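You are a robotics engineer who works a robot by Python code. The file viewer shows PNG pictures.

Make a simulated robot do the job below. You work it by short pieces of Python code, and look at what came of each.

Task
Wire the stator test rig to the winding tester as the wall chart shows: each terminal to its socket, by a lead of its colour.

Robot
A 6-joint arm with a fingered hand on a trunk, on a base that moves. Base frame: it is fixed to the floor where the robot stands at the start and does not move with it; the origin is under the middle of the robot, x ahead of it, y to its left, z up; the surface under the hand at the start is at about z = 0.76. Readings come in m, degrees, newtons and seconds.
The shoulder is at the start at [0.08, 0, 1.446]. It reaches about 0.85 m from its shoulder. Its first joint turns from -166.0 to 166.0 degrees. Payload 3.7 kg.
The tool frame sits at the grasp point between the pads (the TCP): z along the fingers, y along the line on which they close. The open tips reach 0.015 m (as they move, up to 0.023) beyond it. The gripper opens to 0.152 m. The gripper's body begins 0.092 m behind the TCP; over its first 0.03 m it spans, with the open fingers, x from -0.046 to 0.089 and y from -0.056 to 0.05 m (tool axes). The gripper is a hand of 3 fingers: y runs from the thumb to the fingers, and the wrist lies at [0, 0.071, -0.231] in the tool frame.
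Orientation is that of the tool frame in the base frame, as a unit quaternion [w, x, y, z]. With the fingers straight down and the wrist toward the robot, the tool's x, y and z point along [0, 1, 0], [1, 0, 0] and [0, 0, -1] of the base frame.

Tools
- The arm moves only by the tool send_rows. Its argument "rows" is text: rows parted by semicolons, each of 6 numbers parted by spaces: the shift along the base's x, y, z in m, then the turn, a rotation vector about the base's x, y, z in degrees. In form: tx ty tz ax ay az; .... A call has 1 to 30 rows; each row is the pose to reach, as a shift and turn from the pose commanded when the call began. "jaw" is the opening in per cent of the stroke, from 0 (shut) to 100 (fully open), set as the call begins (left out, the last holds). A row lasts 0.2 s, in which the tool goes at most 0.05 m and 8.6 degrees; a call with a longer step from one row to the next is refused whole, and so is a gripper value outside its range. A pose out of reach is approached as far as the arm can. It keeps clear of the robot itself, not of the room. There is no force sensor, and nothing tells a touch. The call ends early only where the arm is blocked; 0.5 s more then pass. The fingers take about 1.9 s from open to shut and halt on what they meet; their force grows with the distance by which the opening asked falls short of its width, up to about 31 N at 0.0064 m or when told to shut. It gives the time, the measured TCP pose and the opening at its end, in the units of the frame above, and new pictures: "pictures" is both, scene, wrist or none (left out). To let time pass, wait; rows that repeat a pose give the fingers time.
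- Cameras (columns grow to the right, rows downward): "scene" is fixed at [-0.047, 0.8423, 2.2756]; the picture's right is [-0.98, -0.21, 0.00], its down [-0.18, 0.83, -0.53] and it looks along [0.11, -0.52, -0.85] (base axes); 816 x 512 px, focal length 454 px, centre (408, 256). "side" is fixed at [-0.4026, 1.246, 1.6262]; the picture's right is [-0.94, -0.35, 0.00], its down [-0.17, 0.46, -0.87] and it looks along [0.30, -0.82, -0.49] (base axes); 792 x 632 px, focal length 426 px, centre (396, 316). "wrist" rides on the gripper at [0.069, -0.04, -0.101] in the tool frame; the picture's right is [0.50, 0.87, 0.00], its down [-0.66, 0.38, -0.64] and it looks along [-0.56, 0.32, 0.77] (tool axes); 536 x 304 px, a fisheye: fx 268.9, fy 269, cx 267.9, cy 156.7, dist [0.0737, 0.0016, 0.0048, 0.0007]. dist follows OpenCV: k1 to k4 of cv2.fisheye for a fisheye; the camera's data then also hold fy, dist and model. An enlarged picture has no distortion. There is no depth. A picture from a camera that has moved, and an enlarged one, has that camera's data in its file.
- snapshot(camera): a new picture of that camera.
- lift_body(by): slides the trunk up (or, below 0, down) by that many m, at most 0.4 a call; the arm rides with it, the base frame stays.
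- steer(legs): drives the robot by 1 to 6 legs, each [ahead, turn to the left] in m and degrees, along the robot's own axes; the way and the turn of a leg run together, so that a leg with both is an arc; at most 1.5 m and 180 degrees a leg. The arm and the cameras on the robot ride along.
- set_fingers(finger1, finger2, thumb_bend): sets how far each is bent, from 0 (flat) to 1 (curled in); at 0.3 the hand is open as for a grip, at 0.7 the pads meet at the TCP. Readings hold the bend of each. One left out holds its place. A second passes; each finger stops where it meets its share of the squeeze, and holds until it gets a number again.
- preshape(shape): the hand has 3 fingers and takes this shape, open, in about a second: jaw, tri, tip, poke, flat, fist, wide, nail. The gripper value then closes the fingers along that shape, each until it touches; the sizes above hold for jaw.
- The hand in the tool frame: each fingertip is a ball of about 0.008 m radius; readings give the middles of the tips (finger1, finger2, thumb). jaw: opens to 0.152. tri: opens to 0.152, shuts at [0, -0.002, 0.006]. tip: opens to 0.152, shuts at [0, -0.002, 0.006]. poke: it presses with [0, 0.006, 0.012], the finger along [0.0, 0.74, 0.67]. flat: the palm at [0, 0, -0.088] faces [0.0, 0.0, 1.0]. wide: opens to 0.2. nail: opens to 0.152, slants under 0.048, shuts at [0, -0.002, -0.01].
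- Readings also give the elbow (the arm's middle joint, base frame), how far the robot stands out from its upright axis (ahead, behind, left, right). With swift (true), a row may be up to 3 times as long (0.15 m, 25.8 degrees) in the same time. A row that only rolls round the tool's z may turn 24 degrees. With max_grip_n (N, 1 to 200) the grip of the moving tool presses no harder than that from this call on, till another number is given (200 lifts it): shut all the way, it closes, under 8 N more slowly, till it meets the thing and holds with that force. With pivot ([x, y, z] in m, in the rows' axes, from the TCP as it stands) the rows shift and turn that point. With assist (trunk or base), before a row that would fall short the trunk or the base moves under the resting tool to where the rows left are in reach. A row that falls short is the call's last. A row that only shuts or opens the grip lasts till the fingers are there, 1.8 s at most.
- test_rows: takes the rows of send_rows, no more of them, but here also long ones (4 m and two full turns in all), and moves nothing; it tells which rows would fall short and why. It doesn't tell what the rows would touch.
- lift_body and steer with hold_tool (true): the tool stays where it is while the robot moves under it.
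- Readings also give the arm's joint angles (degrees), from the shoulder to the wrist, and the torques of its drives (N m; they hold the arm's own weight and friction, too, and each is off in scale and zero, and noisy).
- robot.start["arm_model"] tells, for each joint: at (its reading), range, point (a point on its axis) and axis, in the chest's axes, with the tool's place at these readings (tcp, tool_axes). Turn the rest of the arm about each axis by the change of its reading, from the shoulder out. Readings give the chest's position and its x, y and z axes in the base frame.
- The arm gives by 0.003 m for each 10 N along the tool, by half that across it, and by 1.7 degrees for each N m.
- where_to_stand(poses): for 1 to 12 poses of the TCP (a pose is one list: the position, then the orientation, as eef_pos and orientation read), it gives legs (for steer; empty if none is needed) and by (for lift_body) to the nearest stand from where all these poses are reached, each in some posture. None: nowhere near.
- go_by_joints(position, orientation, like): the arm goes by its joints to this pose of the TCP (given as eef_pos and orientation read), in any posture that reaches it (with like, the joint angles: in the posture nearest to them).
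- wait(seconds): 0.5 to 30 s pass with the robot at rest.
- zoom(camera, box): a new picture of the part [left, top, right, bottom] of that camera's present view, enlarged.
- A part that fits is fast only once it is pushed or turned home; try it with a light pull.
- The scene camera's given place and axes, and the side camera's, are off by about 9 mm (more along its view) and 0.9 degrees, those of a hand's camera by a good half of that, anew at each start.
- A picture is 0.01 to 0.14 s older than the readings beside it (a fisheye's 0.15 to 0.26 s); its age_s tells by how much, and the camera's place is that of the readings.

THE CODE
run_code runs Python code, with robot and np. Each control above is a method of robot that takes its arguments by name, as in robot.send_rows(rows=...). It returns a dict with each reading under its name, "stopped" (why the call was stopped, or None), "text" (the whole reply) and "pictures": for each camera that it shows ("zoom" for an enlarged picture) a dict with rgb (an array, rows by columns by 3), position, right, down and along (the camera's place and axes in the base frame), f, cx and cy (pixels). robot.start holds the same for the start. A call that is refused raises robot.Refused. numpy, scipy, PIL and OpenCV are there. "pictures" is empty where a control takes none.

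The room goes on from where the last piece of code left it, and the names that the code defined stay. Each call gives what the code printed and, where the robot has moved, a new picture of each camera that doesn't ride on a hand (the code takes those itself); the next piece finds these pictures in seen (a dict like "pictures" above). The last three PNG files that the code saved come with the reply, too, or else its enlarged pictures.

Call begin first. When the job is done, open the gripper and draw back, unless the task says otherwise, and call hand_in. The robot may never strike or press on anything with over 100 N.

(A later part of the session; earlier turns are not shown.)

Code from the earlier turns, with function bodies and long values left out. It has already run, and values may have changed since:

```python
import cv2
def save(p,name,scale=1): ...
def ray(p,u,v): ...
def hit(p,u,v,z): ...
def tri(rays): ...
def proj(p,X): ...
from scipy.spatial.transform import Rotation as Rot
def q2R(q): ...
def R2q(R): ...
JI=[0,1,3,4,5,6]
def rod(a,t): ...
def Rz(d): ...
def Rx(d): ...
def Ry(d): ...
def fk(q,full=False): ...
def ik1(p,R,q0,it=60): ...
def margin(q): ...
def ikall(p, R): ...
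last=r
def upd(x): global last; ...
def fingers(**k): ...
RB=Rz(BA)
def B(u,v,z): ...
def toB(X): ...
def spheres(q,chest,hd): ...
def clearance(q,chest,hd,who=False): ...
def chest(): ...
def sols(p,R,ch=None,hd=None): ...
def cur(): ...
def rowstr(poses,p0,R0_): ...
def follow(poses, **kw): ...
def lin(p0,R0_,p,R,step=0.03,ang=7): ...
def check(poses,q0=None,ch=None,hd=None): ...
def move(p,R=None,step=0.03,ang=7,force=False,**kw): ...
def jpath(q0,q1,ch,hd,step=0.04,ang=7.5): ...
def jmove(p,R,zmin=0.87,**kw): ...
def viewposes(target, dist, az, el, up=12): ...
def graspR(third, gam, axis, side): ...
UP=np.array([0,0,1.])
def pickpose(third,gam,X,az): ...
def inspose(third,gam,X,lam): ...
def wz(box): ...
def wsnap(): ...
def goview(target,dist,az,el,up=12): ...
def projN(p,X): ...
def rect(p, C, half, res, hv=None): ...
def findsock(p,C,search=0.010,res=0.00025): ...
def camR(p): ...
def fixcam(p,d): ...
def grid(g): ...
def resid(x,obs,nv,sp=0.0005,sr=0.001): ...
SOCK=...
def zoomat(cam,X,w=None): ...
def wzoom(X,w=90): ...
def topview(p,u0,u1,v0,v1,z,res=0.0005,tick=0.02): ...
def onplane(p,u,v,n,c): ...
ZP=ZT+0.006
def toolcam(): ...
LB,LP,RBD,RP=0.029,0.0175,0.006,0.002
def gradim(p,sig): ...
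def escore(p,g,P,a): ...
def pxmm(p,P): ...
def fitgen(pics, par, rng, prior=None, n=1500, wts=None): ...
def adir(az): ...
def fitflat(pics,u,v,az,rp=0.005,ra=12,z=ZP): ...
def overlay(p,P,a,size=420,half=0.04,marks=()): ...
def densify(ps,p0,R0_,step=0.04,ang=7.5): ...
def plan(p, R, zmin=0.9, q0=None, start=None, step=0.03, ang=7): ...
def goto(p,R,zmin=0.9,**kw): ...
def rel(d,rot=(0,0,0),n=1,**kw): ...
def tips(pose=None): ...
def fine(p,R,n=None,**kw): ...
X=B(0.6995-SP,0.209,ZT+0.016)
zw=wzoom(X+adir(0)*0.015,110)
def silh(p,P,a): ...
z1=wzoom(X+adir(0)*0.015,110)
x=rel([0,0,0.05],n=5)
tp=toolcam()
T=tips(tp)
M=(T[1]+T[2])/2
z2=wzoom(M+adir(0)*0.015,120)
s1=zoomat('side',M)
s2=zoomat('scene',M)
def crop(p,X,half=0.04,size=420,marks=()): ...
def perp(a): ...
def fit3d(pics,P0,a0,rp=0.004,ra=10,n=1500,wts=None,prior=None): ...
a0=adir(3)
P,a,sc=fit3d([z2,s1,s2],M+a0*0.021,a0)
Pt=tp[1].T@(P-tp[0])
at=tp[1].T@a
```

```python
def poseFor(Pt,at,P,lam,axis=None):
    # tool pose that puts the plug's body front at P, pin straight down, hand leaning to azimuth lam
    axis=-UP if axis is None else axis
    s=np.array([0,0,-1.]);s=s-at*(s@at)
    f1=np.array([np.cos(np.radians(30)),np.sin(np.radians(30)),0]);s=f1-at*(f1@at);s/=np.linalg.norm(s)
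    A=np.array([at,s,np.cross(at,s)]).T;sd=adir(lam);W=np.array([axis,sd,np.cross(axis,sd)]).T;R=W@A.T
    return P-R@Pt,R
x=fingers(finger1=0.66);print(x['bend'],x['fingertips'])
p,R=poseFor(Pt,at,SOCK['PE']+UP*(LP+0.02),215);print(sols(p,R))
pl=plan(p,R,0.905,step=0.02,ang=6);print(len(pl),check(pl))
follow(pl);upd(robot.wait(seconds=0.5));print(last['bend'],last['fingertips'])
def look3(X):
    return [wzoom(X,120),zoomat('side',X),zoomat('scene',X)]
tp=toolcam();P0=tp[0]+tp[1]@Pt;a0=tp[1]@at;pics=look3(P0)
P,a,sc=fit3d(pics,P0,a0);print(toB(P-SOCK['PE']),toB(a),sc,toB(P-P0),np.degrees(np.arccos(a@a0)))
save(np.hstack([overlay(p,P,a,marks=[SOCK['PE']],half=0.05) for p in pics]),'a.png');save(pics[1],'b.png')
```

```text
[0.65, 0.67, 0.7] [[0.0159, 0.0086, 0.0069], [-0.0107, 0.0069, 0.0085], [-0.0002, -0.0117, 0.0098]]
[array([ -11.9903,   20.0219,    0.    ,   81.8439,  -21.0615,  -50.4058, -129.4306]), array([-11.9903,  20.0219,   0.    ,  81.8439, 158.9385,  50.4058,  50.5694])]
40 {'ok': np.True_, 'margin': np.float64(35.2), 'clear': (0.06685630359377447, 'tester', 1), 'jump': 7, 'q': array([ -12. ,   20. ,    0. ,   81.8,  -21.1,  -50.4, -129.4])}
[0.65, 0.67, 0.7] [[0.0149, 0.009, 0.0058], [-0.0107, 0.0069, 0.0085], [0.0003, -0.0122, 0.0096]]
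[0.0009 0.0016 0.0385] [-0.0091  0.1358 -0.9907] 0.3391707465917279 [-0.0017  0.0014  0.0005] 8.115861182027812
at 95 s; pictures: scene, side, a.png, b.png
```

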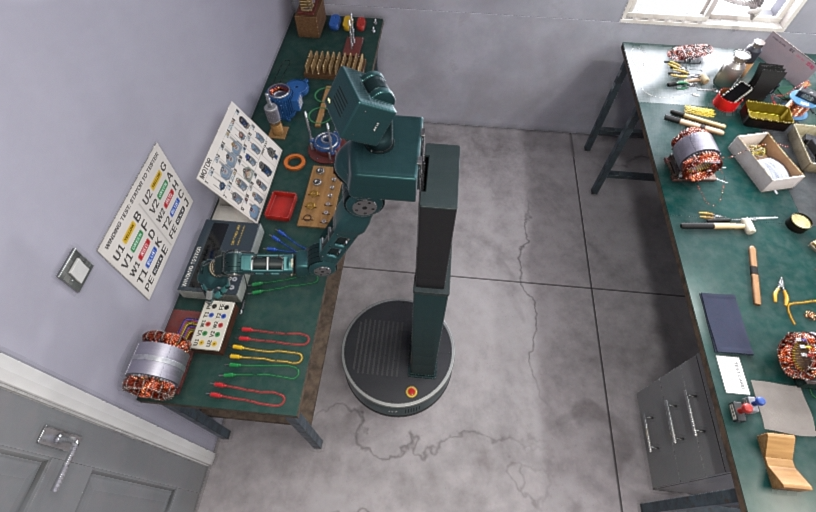

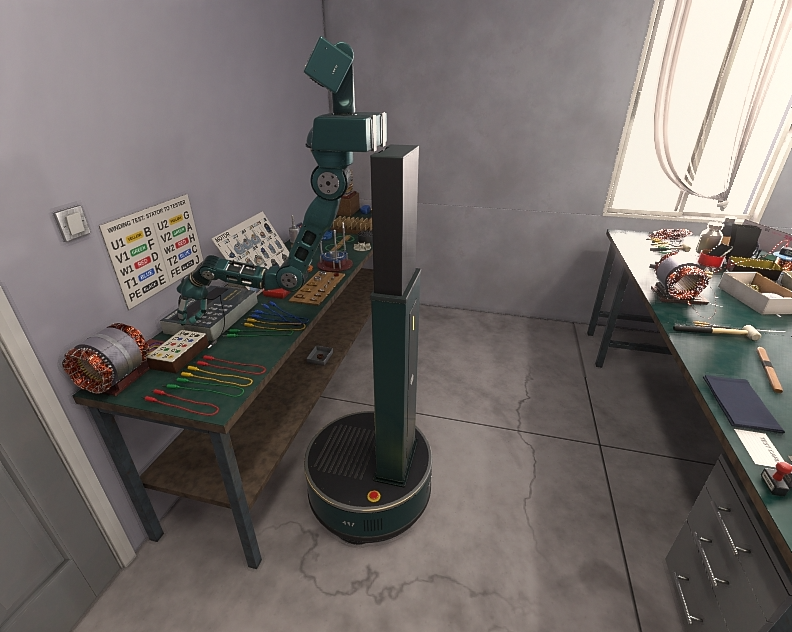

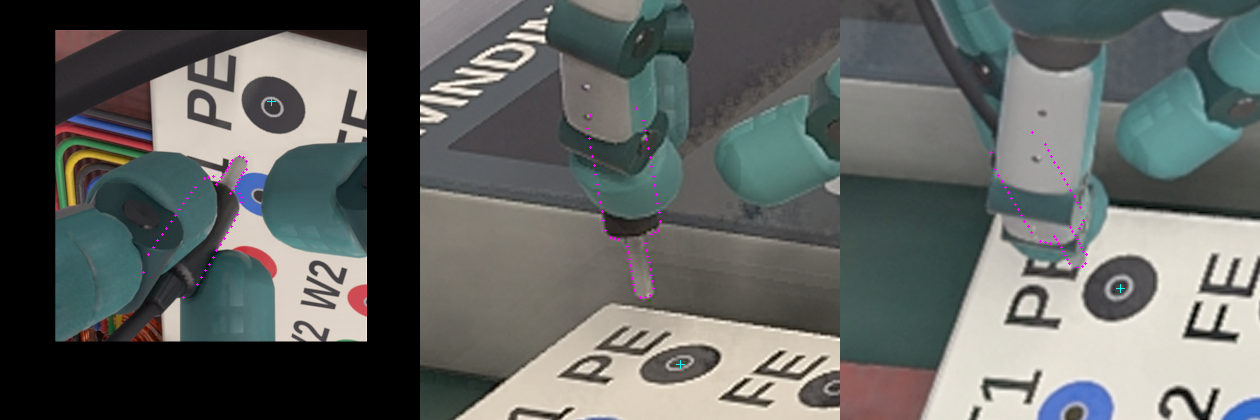

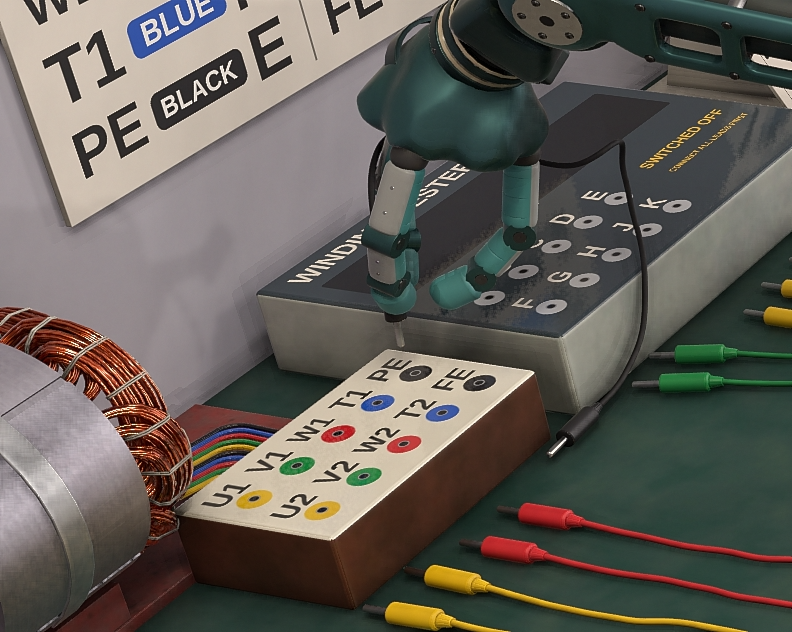

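```python
RS=0.0091
def anchor(p,X,rad=0.075,verbose=False):
    ds=[];ws=[]
    for k,C in SOCK.items():
        if np.linalg.norm((C-X)[:2])<rad:
            c=projN(p,C);H,W=p['rgb'].shape[:2]
            if not(20<c[0]<W-20 and 20<c[1]<H-20): continue
            Xc,px,r_,inl=findsock(p,C,0.002)
            if inl>0.62 and abs(r_-RS)<0.0005 and np.linalg.norm(Xc-C)<0.003: ds.append(Xc-C);ws.append(inl**4/(0.02+np.linalg.norm((C-X)[:2]))**2)
    q=dict(p);q['anch']=len(ds)
    if ds:
        d=np.average(ds,0,ws);q['position']=np.array(p['position'])-d
        if verbose: print('anchor',len(ds),(d*1000).round(2))
    return q
def measure(sock,show=None,rp=0.002,ra=8,n=500,cams=(0,1,2),verbose=False):
    global Pt,at,pics,P,a,tp
    upd(robot.wait(seconds=0.5));tp=toolcam();P0=tp[0]+tp[1]@Pt;a0=tp[1]@at;C=SOCK[sock]
    pics=[wzoom((P0+C)/2,130),zoomat('side',P0),zoomat('scene',P0)];pics=[anchor(p,C,verbose=verbose) for p in pics]
    P,a,sc=fit3d([pics[i] for i in cams],P0,a0,rp,ra,n)
    dch=(np.linalg.norm(P-P0)*1000,np.degrees(np.arccos(min(1,a@a0))))
    Pt=tp[1].T@(P-tp[0]);at=tp[1].T@a;tip=toB(P+a*LP-C)*1000
    print(sock,'tip',tip.round(1),'tilt',np.degrees(toB(a)[:2]).round(1),'sc %.2f moved %.1fmm %.1fdeg'%(sc,*dch),[p['anch'] for p in pics],last['bend'])
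    if show: save(np.hstack([overlay(p,P,a,marks=[C],half=0.035) for p in pics]),show)
    return tip
def align(sock,h,lam,n=None):
    p,R=poseFor(Pt,at,SOCK[sock]+UP*(LP+h),lam);d=p-tp[0];rv=np.degrees(Rot.from_matrix(R@tp[1].T).as_rotvec())
    return rel(d,rv,n or max(1,int(np.ceil(max(np.linalg.norm(d)/0.008,np.linalg.norm(rv)/3)))))
Pt=tp[1].T@(P-tp[0]);at=tp[1].T@a
align('PE',0.010,215);measure('PE',cams=(0,1),verbose=True)
align('PE',0.003,215);measure('PE','a.png',cams=(0,1),verbose=True)
```

```text
anchor 1 [-0.27  0.04  0.  ]
anchor 5 [ 0.02 -0.03  0.  ]
anchor 5 [-0.02  0.02  0.  ]
PE tip [-0.2 -0.3  9.8] tilt [-1.3 -0.9] sc 0.39 moved 0.9mm 1.5deg [1, 5, 5] [0.65, 0.67, 0.7]
anchor 1 [-1.23 -0.43  0.  ]
anchor 5 [ 0.04 -0.05  0.  ]
anchor 4 [-0.06  0.03  0.  ]
PE tip [-0.4 -0.   3. ] tilt [-1.2 -0.8] sc 0.32 moved 1.1mm 1.4deg [1, 5, 4] [0.65, 0.67, 0.7]
at 98 s; pictures: scene, side, a.png
```

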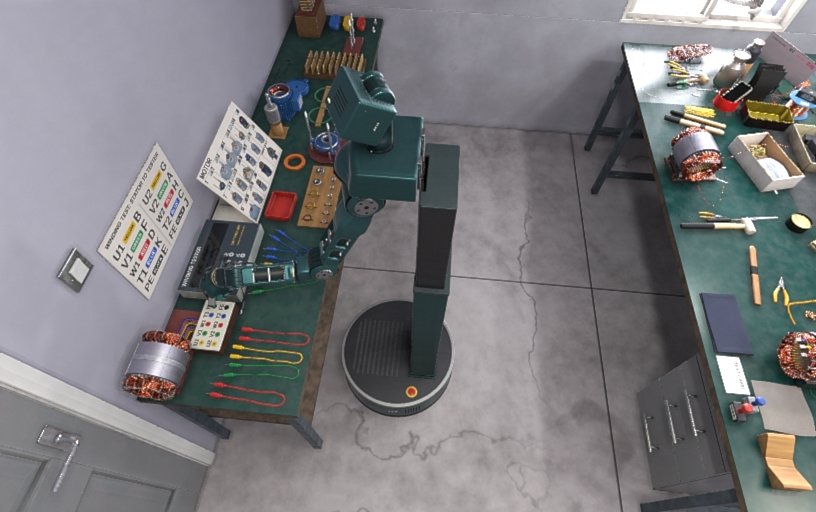

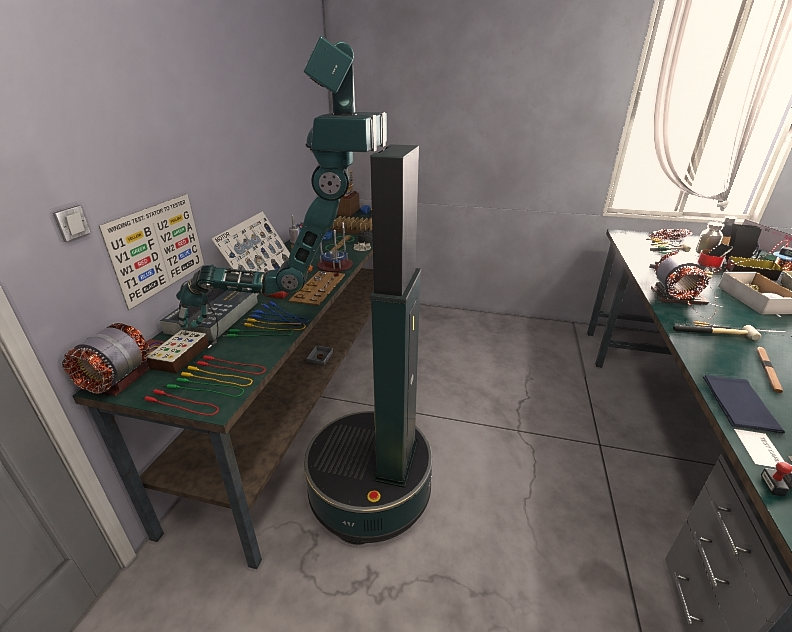

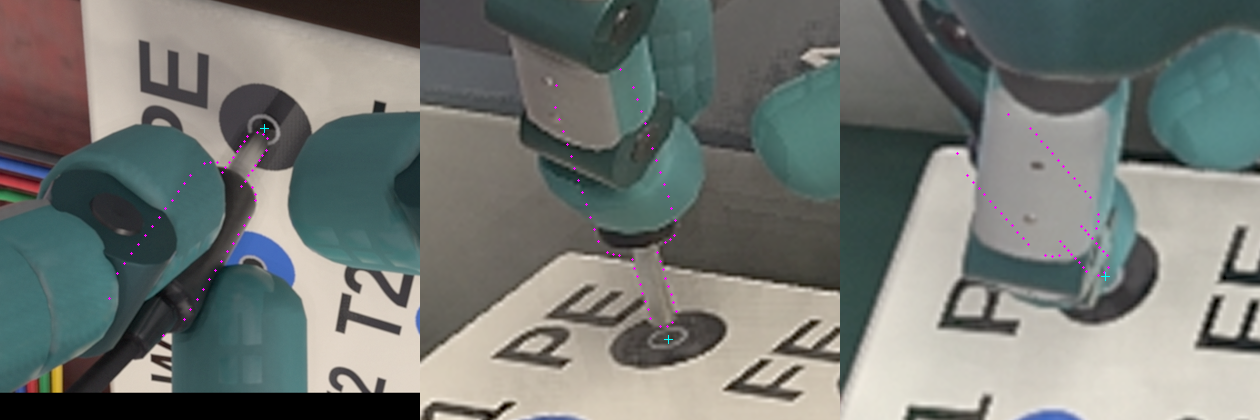

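```python
rel(B(0.0004,0,-0.008),n=4);measure('PE','a.png',cams=(0,1),rp=0.003);print(last['joint torques'],last['fingertips'])
```

```text
PE tip [ 0.1  1.3 -3.8] tilt [0.3 5. ] sc 0.36 moved 2.6mm 5.9deg [1, 5, 4] [0.65, 0.67, 0.7]
[0.88, 13.82, -0.12, 7.01, -0.26, 0.5, 0.05] [[0.0149, 0.009, 0.0058], [-0.0107, 0.0069, 0.0085], [0.0003, -0.0122, 0.0096]]
at 100 s; pictures: scene, side, a.png
```

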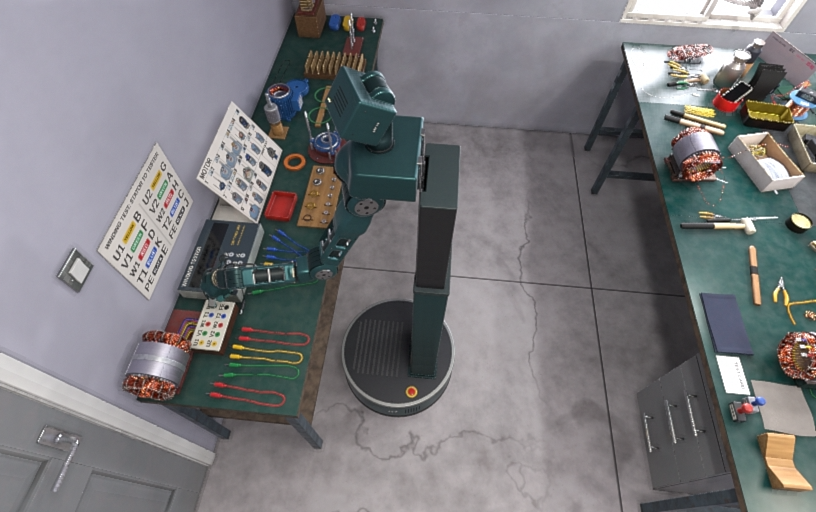

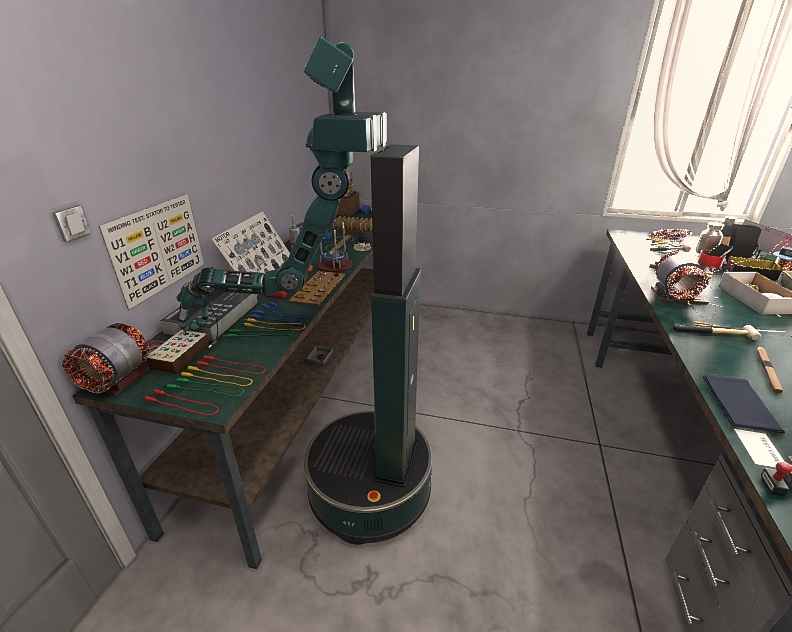

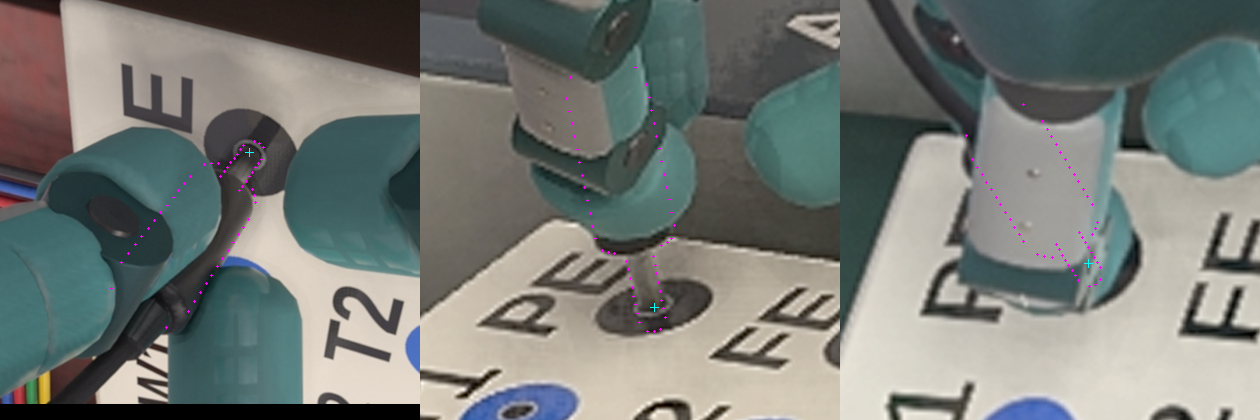

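```python
ims=[];C=SOCK['PE'];z0=tp[0][2]
for dz in [0.005,0.005,0.003]:
    rel([0,0,-dz],n=2);upd(robot.wait(seconds=0.5));t_=toolcam();print(round((t_[0][2]-z0)*1000,1),last['joint torques'],last['fingertips'][1:])
    ims.append(np.vstack([overlay(anchor(wzoom(C+UP*0.01,130),C),C,-UP,300,0.03),overlay(zoomat('side',C),C,-UP,300,0.03)]))
save(np.hstack(ims),'a.png',1.3)
```

```text
-3.1 [0.8, 12.99, -0.09, 6.0, -0.12, 0.39, 0.03] [[-0.0106, 0.0058, 0.0079], [0.0003, -0.0122, 0.0096]]
-6.8 [0.84, 11.6, -0.14, 5.21, -0.04, 0.28, 0.02] [[-0.0106, 0.0058, 0.0079], [0.0003, -0.0122, 0.0096]]
-9.8 [1.07, 13.91, -0.07, 6.05, -0.2, 0.59, 0.09] [[-0.0103, 0.005, 0.0071], [0.0001, -0.0105, 0.009]]
at 104 s; pictures: scene, side, a.png
```

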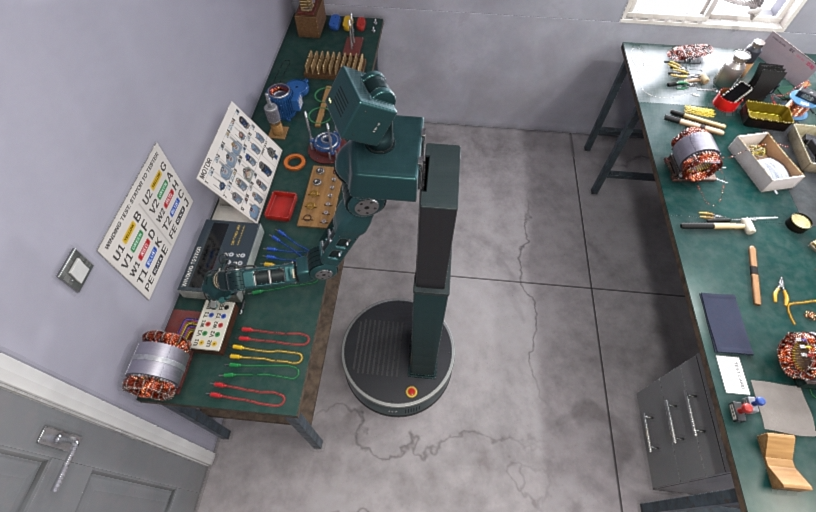

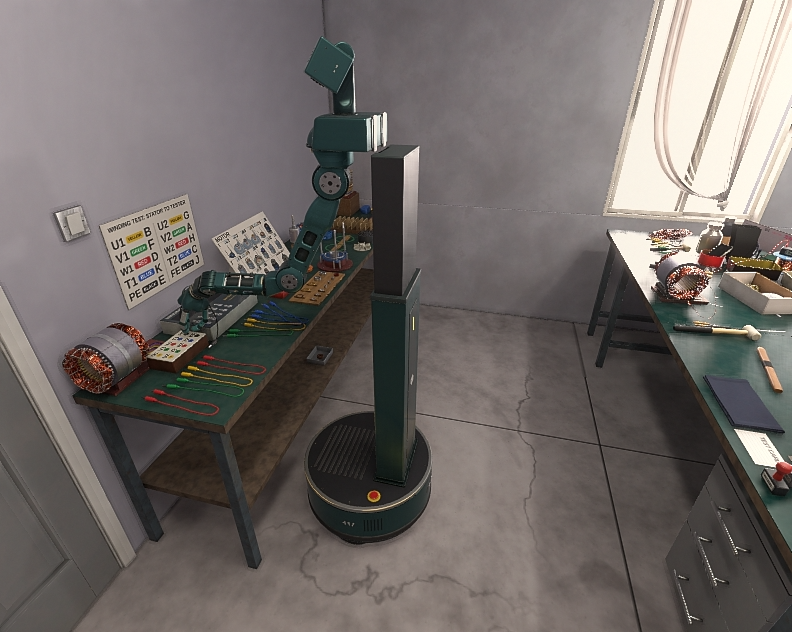

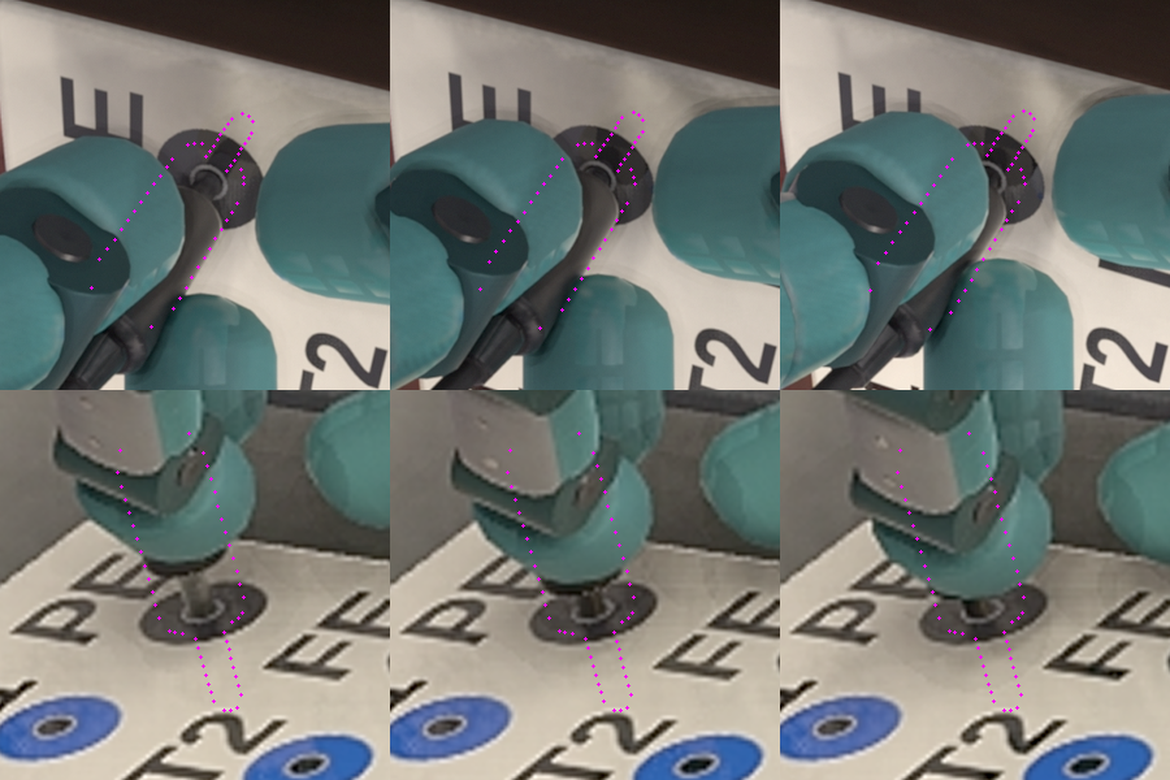

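```python
x=fingers(finger1=0.6,finger2=0.6,thumb_bend=0.6);print(x['bend'],x['fingertips'])
upd(robot.wait(seconds=0.5));tp=toolcam();print(toB(tp[0]-C)*1000,toB(tp[1][:,2]))
pics=[anchor(p,C) for p in [wzoom(C+UP*0.015,130),zoomat('side',C),zoomat('scene',C)]]
def fitin(pics,C,h0=0.004,rh=0.006,ra=8):
    def par(x):
        a=-UP+np.radians(x[1])*RB[:,0]+np.radians(x[2])*RB[:,1];a=a/np.linalg.norm(a);return C+UP*(-0.004)-a*(0.004+h0+x[0]),a
    x,sc=fitgen(pics,par,[rh,ra,ra],n=400);return h0+x[0],x[1:],sc,par(x)
h,tl,sc,(P,a)=fitin(pics[:2],C);print(h,tl,sc)
save(np.hstack([overlay(p,P,a,marks=[C],half=0.04) for p in pics]),'a.png');save(pics[1],'b.png')
```

```text
[0.6, 0.61, 0.62] [[0.0238, 0.0139, 0.0063], [-0.0216, 0.0126, 0.0062], [0.0002, -0.0254, 0.0069]]
[-12.2943  -7.2635  26.3165] [ 0.3613  0.1002 -0.927 ]
0.0069455177674062965 [-1.202  -0.0569] 0.35851330600862497
at 105 s; pictures: scene, side, a.png, b.png
```

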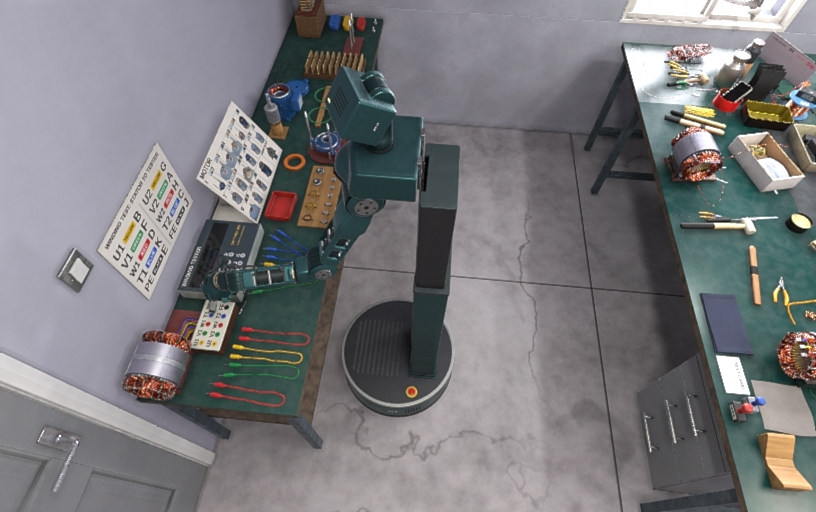

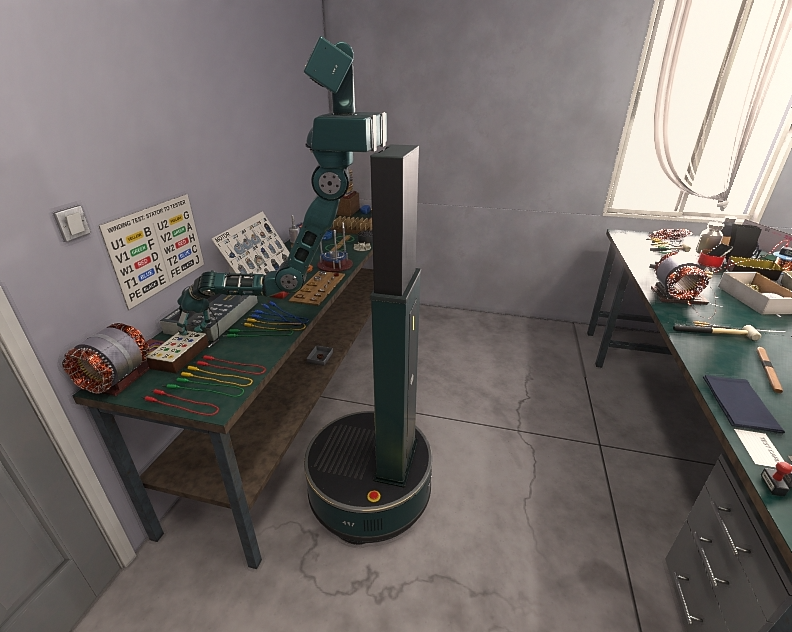

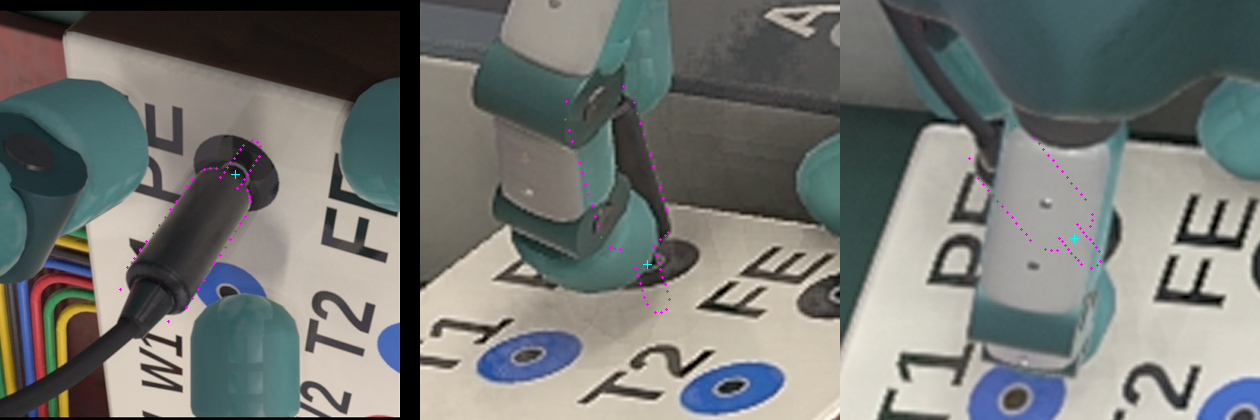

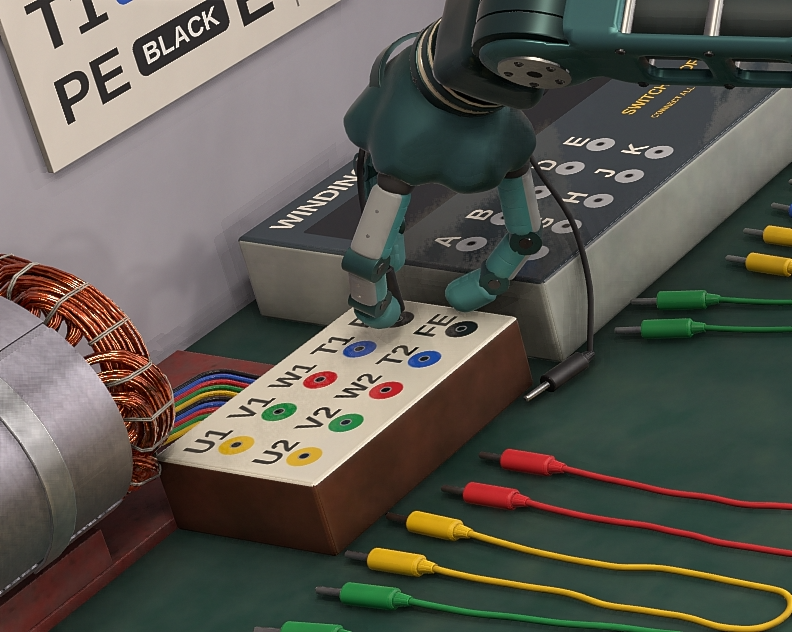

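```python
def uprightR(lam):
    return poseFor(np.zeros(3),np.array([0,0,1.]),np.zeros(3),lam)[1]
R=uprightR(215);p=C+UP*(0.007+0.022+0.006);print(sols(p,R),check(lin(*cur(),p,R)))
fine(p,R,n=6);upd(robot.wait(seconds=0.5))
zw=anchor(wzoom(C+UP*0.015,130),C,verbose=True);tp=toolcam();print(toB(tp[0]-C)*1000)
x=fingers(finger1=0.73,finger2=0.73,thumb_bend=0.73) if False else None
rel([0,0,0],max_grip_n=30)
x=fingers(finger1=0.73,finger2=0.73,thumb_bend=0.73);print(x['bend'],x['fingertips'],x['gripper_width'])
ims=[];z0=toolcam()[0][2];print(toB(toolcam()[0]-C)*1000)
for dz in [0.0,0.005,0.004,0.003]:
    rel([0,0,-dz],n=2);upd(robot.wait(seconds=0.5));t_=toolcam();print(round((t_[0][2]-z0)*1000,1),last['joint torques'],last['fingertips'])
    ims.append(np.vstack([overlay(anchor(wzoom(C+UP*0.01,130),C),C,-UP,300,0.03),overlay(zoomat('side',C),C,-UP,300,0.03)]))
save(np.hstack(ims),'a.png',1.1)
```

```text
[array([ -16.6689,   41.8756,    0.    ,   44.0036,  -30.387 ,  -57.7485, -128.2915])] {'ok': np.True_, 'margin': np.float64(42.0), 'clear': (0.06249487744468762, 'stator', 0), 'jump': 11, 'q': array([ -16.7,   41.9,    0. ,   44. ,  -30.4,  -57.7, -128.3])}
anchor 1 [-0.15 -1.01  0.  ]
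[-1.2551 -0.9719 34.3076]
[0.68, 0.66, 0.71] [[0.0097, 0.0055, 0.0054], [-0.0127, 0.0071, 0.0074], [-0.0003, -0.0042, 0.005]] 0.0
[ 2.8168 -3.2575 35.2566]
0.1 [-3.77, 17.34, -0.11, 5.12, 1.27, -0.72, 0.0] [[0.0097, 0.0055, 0.0054], [-0.0127, 0.0068, 0.0087], [0.0002, -0.0044, 0.0039]]
-1.5 [-4.85, 13.91, -0.03, 3.26, 1.9, -0.79, 0.08] [[0.0097, 0.0055, 0.0054], [-0.0127, 0.0078, 0.0075], [-0.0007, -0.0021, 0.0032]]
-3.4 [-6.36, 9.0, -0.08, 1.49, 2.44, -1.47, 0.05] [[0.0092, 0.0045, 0.0059], [-0.0101, 0.006, 0.0064], [0.0003, -0.0101, 0.0073]]
-5.3 [-6.23, 7.36, -0.05, -0.09, 2.82, -1.53, 0.03] [[0.0092, 0.0045, 0.0059], [-0.0101, 0.006, 0.0064], [0.0, -0.0063, 0.0044]]
at 114 s; pictures: scene, side, a.png
```

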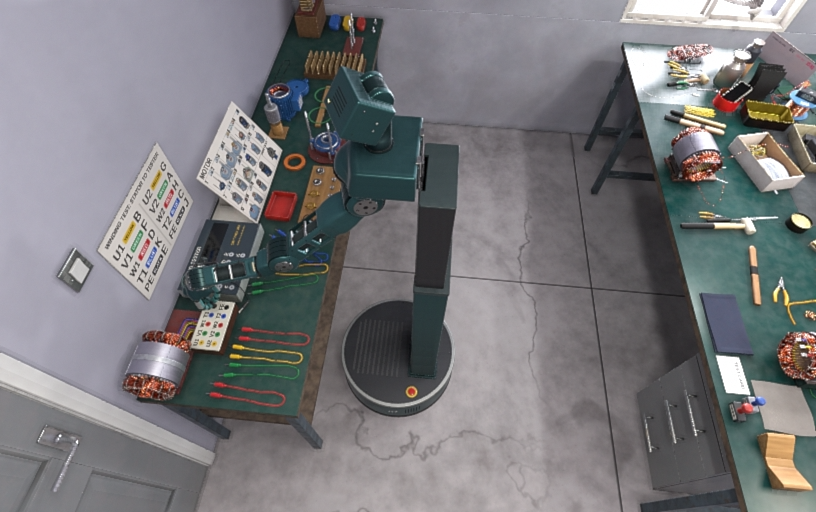

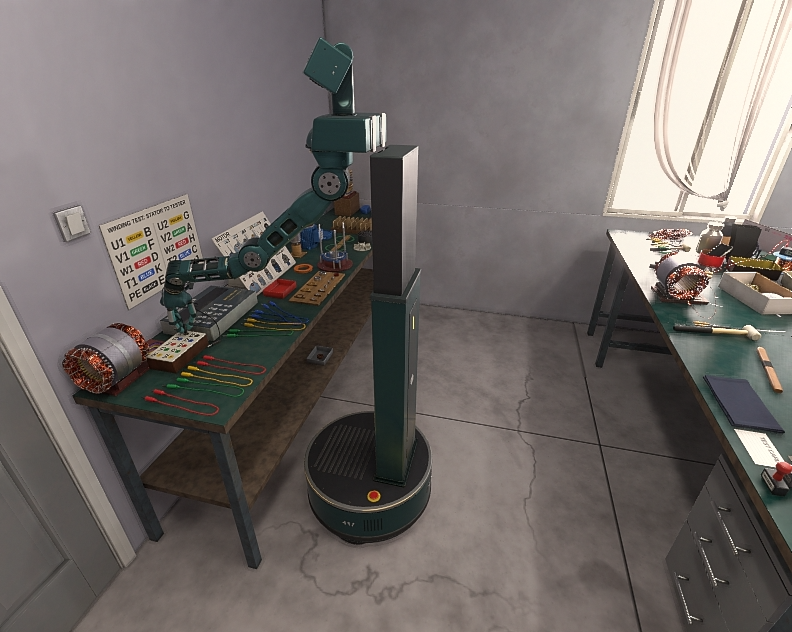

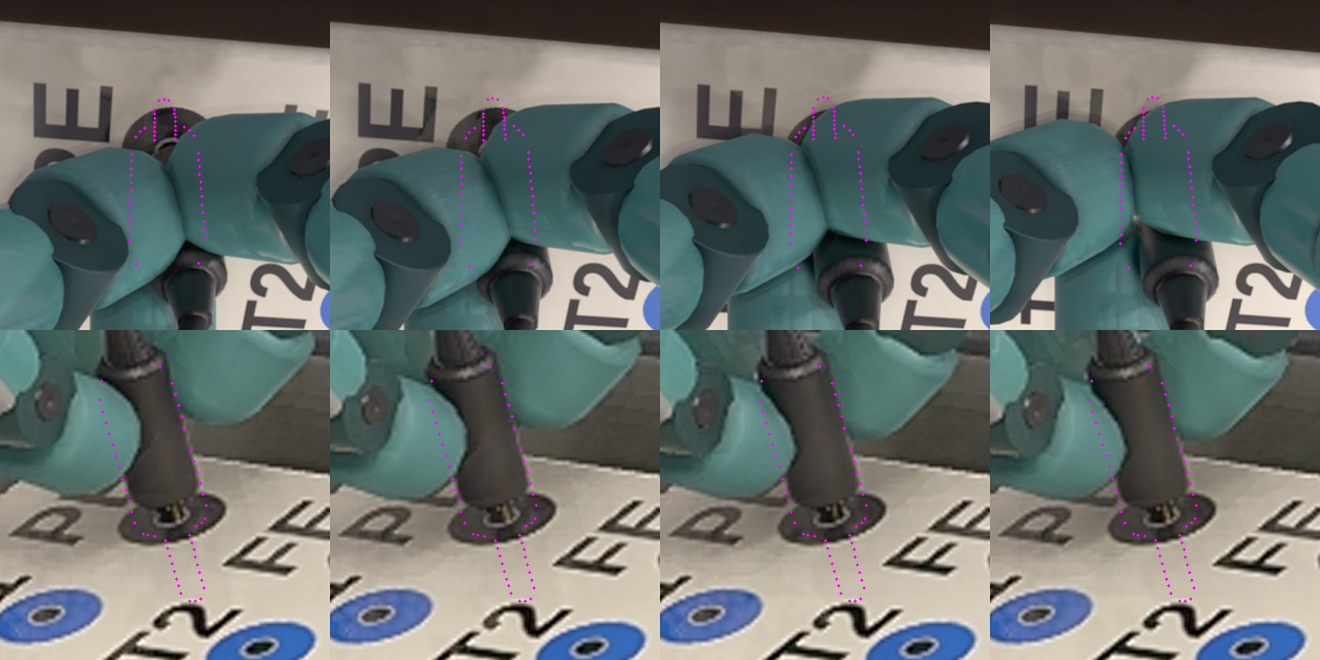

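```python
rel([0,0,0.006],n=2)
x=rel([0,0,0],jaw=25);print(x['shape'],x['bend'],x['fingertips'])
upd(robot.wait(seconds=0.5));tp=toolcam();print(toB(tp[0]-C)*1000,toB(tp[1][:,2]),last['joint torques'])
pics=[anchor(p,C) for p in [wzoom(C+UP*0.015,130),zoomat('side',C),zoomat('scene',C)]]
h,tl,sc,(P,a)=fitin(pics,C);print(h,tl,sc)
save(np.hstack([overlay(p,P,a,marks=[C],half=0.035) for p in pics]),'a.png')
```

```text
tip [0.6, 0.6, 0.6] [[0.0236, 0.0147, 0.0061], [-0.0242, 0.0138, 0.0053], [-0.0001, -0.0268, 0.0057]]
[-0.25   -0.8793 30.8347] [ 0.0044  0.0002 -1.    ] [0.84, 20.78, -0.09, 6.84, -0.31, 0.41, 0.06]
0.005722720762138203 [-0.9138 -0.8984] 0.4157516478998831
at 117 s; pictures: scene, side, a.png
```

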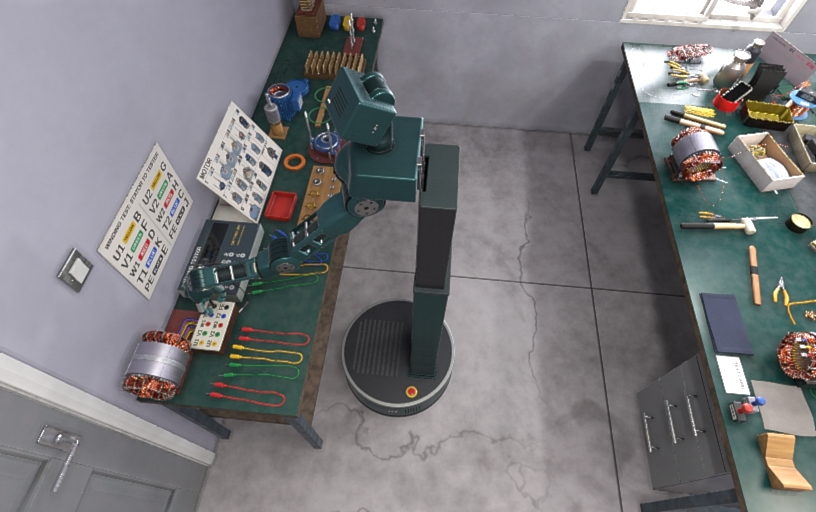

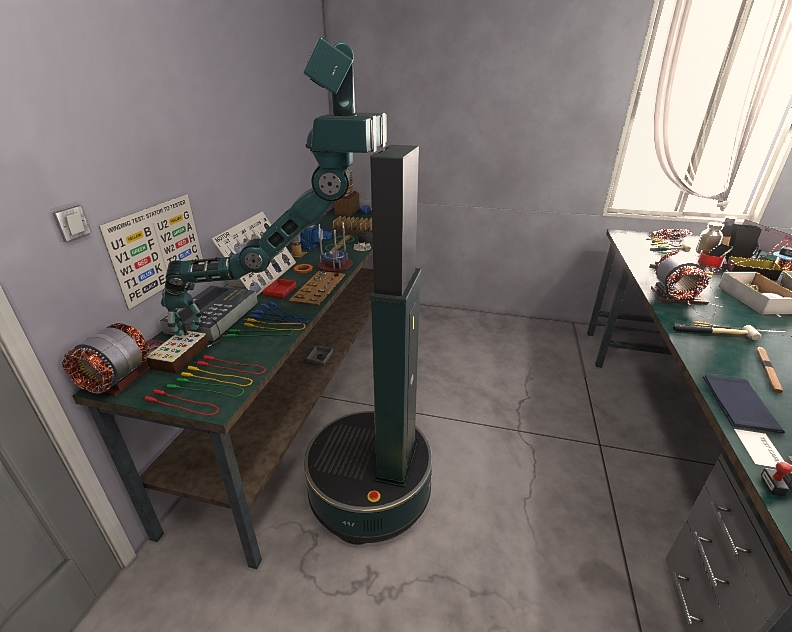

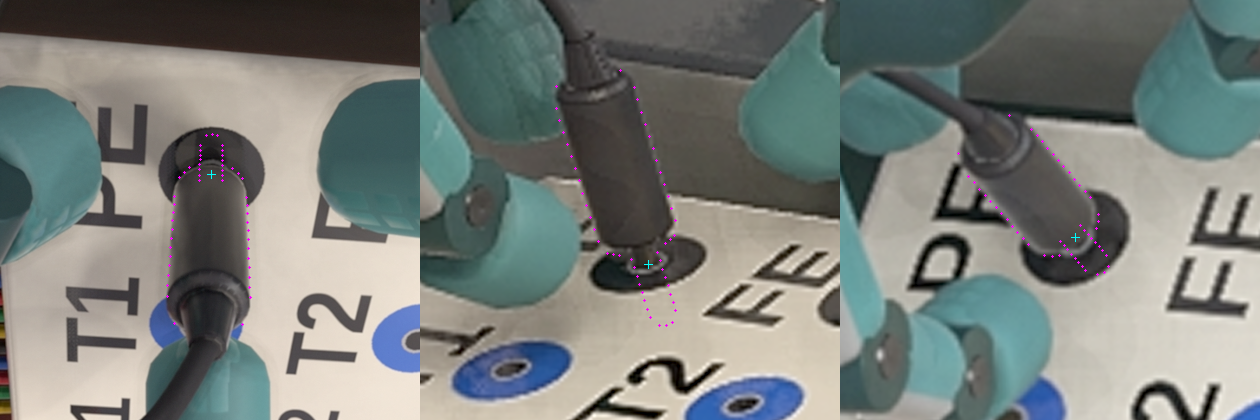

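```python
R=uprightR(215);fine(C+UP*(0.0057+0.024+0.006),R,n=2);upd(robot.wait(seconds=0.5));print(toB(toolcam()[0]-C)*1000)
x=rel([0,0,0],jaw=0,max_grip_n=20);upd(robot.wait(seconds=0.5));print(last['bend'],last['fingertips'],last['gripper_width'])
ims=[];z0=toolcam()[0][2];print(toB(toolcam()[0]-C)*1000)
for dz in [0.0,0.004,0.004,0.003]:
    rel([0,0,-dz],n=2);upd(robot.wait(seconds=0.5));t_=toolcam();print((toB(t_[0]-C)*1000).round(1),last['joint torques'],last['fingertips'])
    ims.append(np.vstack([overlay(anchor(wzoom(C+UP*0.01,130),C),C,-UP,300,0.03),overlay(zoomat('side',C),C,-UP,300,0.03)]))
save(np.hstack(ims),'a.png',1.1)
```

```text
[-1.2046  0.3448 33.486 ]
[0.69, 0.69, 0.68] [[0.0095, 0.0052, 0.0063], [-0.0096, 0.0064, 0.0057], [0.0002, -0.0117, 0.0054]] 0.0074
[-1.3024  0.0796 33.1394]
[-1.2  0.2 33.2] [0.39, 22.14, -0.09, 7.41, -0.22, 0.56, 0.12] [[0.0095, 0.0052, 0.0063], [-0.0096, 0.0064, 0.0057], [0.0002, -0.0117, 0.0054]]
[-0.5  0.1 32.6] [0.53, 17.75, -0.07, 5.46, 0.04, 0.44, 0.12] [[0.0095, 0.0052, 0.0063], [-0.0091, 0.0052, 0.0049], [0.0002, -0.0117, 0.0054]]
[-0.6  0.9 31.8] [0.77, 15.45, -0.06, 3.99, 0.2, 0.65, 0.2] [[0.0095, 0.0052, 0.0063], [-0.0091, 0.0052, 0.0049], [0.0002, -0.0117, 0.0054]]
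[ 2.   1.8 31.4] [0.89, 13.76, -0.11, 3.26, 0.35, 0.8, 0.27] [[0.0095, 0.0052, 0.0063], [-0.0091, 0.0052, 0.0049], [0.0002, -0.0117, 0.0054]]
at 125 s; pictures: scene, side, a.png
```

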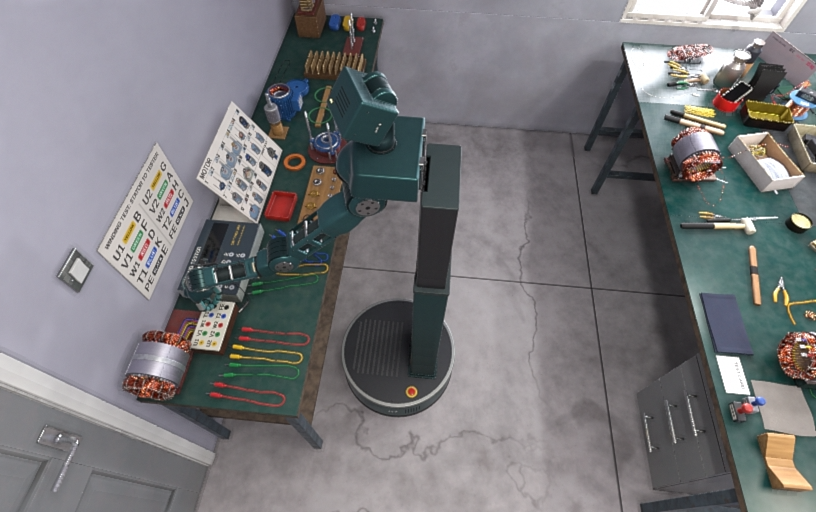

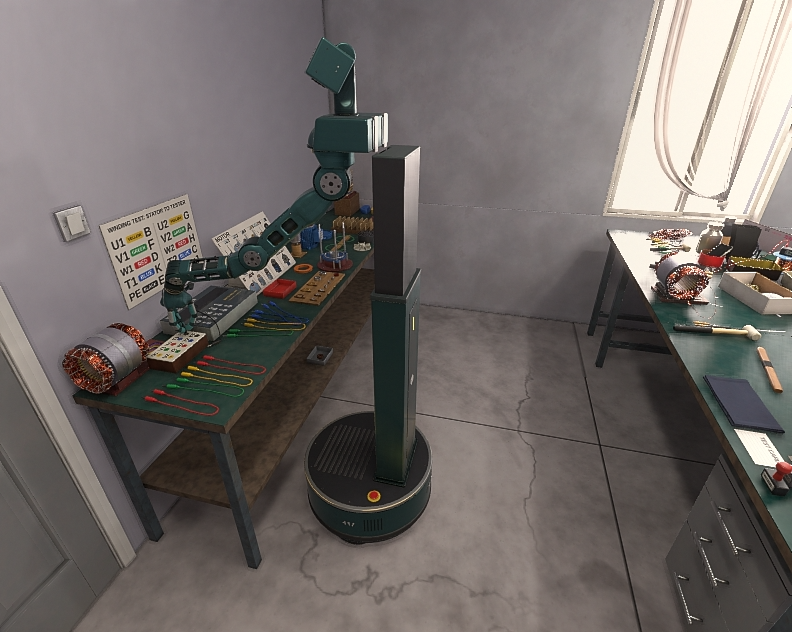

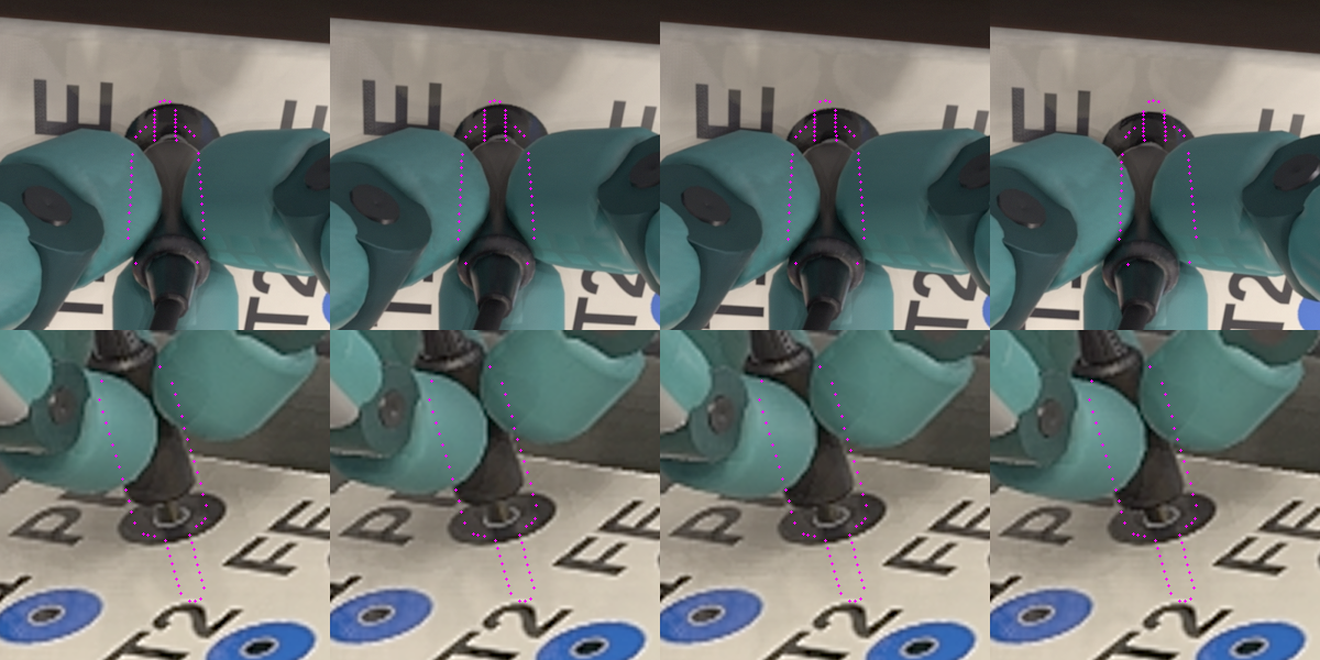

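```python
def force():
    q=last['joint angles'];p,R,ps,axs=fk(q,True);return np.cross(axs,p-ps),np.array(last['joint torques'])[JI]
ims=[]
print(force()[0][:,2])
for dz in [0.006,0.005,0.002,0.002,0.002]:
    rel([0,0,dz],n=2);upd(robot.wait(seconds=0.5));t_=toolcam();print((toB(t_[0]-C)*1000).round(1),last['joint torques'],last['chest position'],last['chest axes'][2])
    ims.append(overlay(zoomat('side',C),C,-UP,260,0.026))
save(np.hstack(ims),'a.png',1.0)
```

```text
[ 0.      0.5667  0.309  -0.0474  0.0422 -0.0003]
[-0.4  1.4 31.8] [1.03, 18.57, -0.18, 6.12, -0.13, 0.6, 0.15] [0.1401, 0.0937, 1.3567] [-0.0009, -0.0002, 1.0]
[ 0.5 -0.  32.4] [0.86, 25.06, -0.08, 9.38, -0.51, 0.79, 0.1] [0.1406, 0.0945, 1.3568] [0.0002, 0.0001, 1.0]
[ 1.1  1.4 36.9] [0.64, 24.31, -0.09, 8.73, -0.49, 0.74, 0.13] [0.1409, 0.0945, 1.3568] [0.0004, 0.0001, 1.0]
[ 1.1  0.7 39. ] [0.68, 24.01, -0.1, 8.33, -0.45, 0.68, 0.11] [0.1408, 0.0945, 1.3568] [0.0004, 0.0001, 1.0]
[ 1.1  1.  41.6] [0.7, 20.42, -0.05, 6.71, -0.22, 0.46, 0.09] [0.1402, 0.0944, 1.3568] [-0.0001, 0.0, 1.0]
at 132 s; pictures: scene, side, a.png
```

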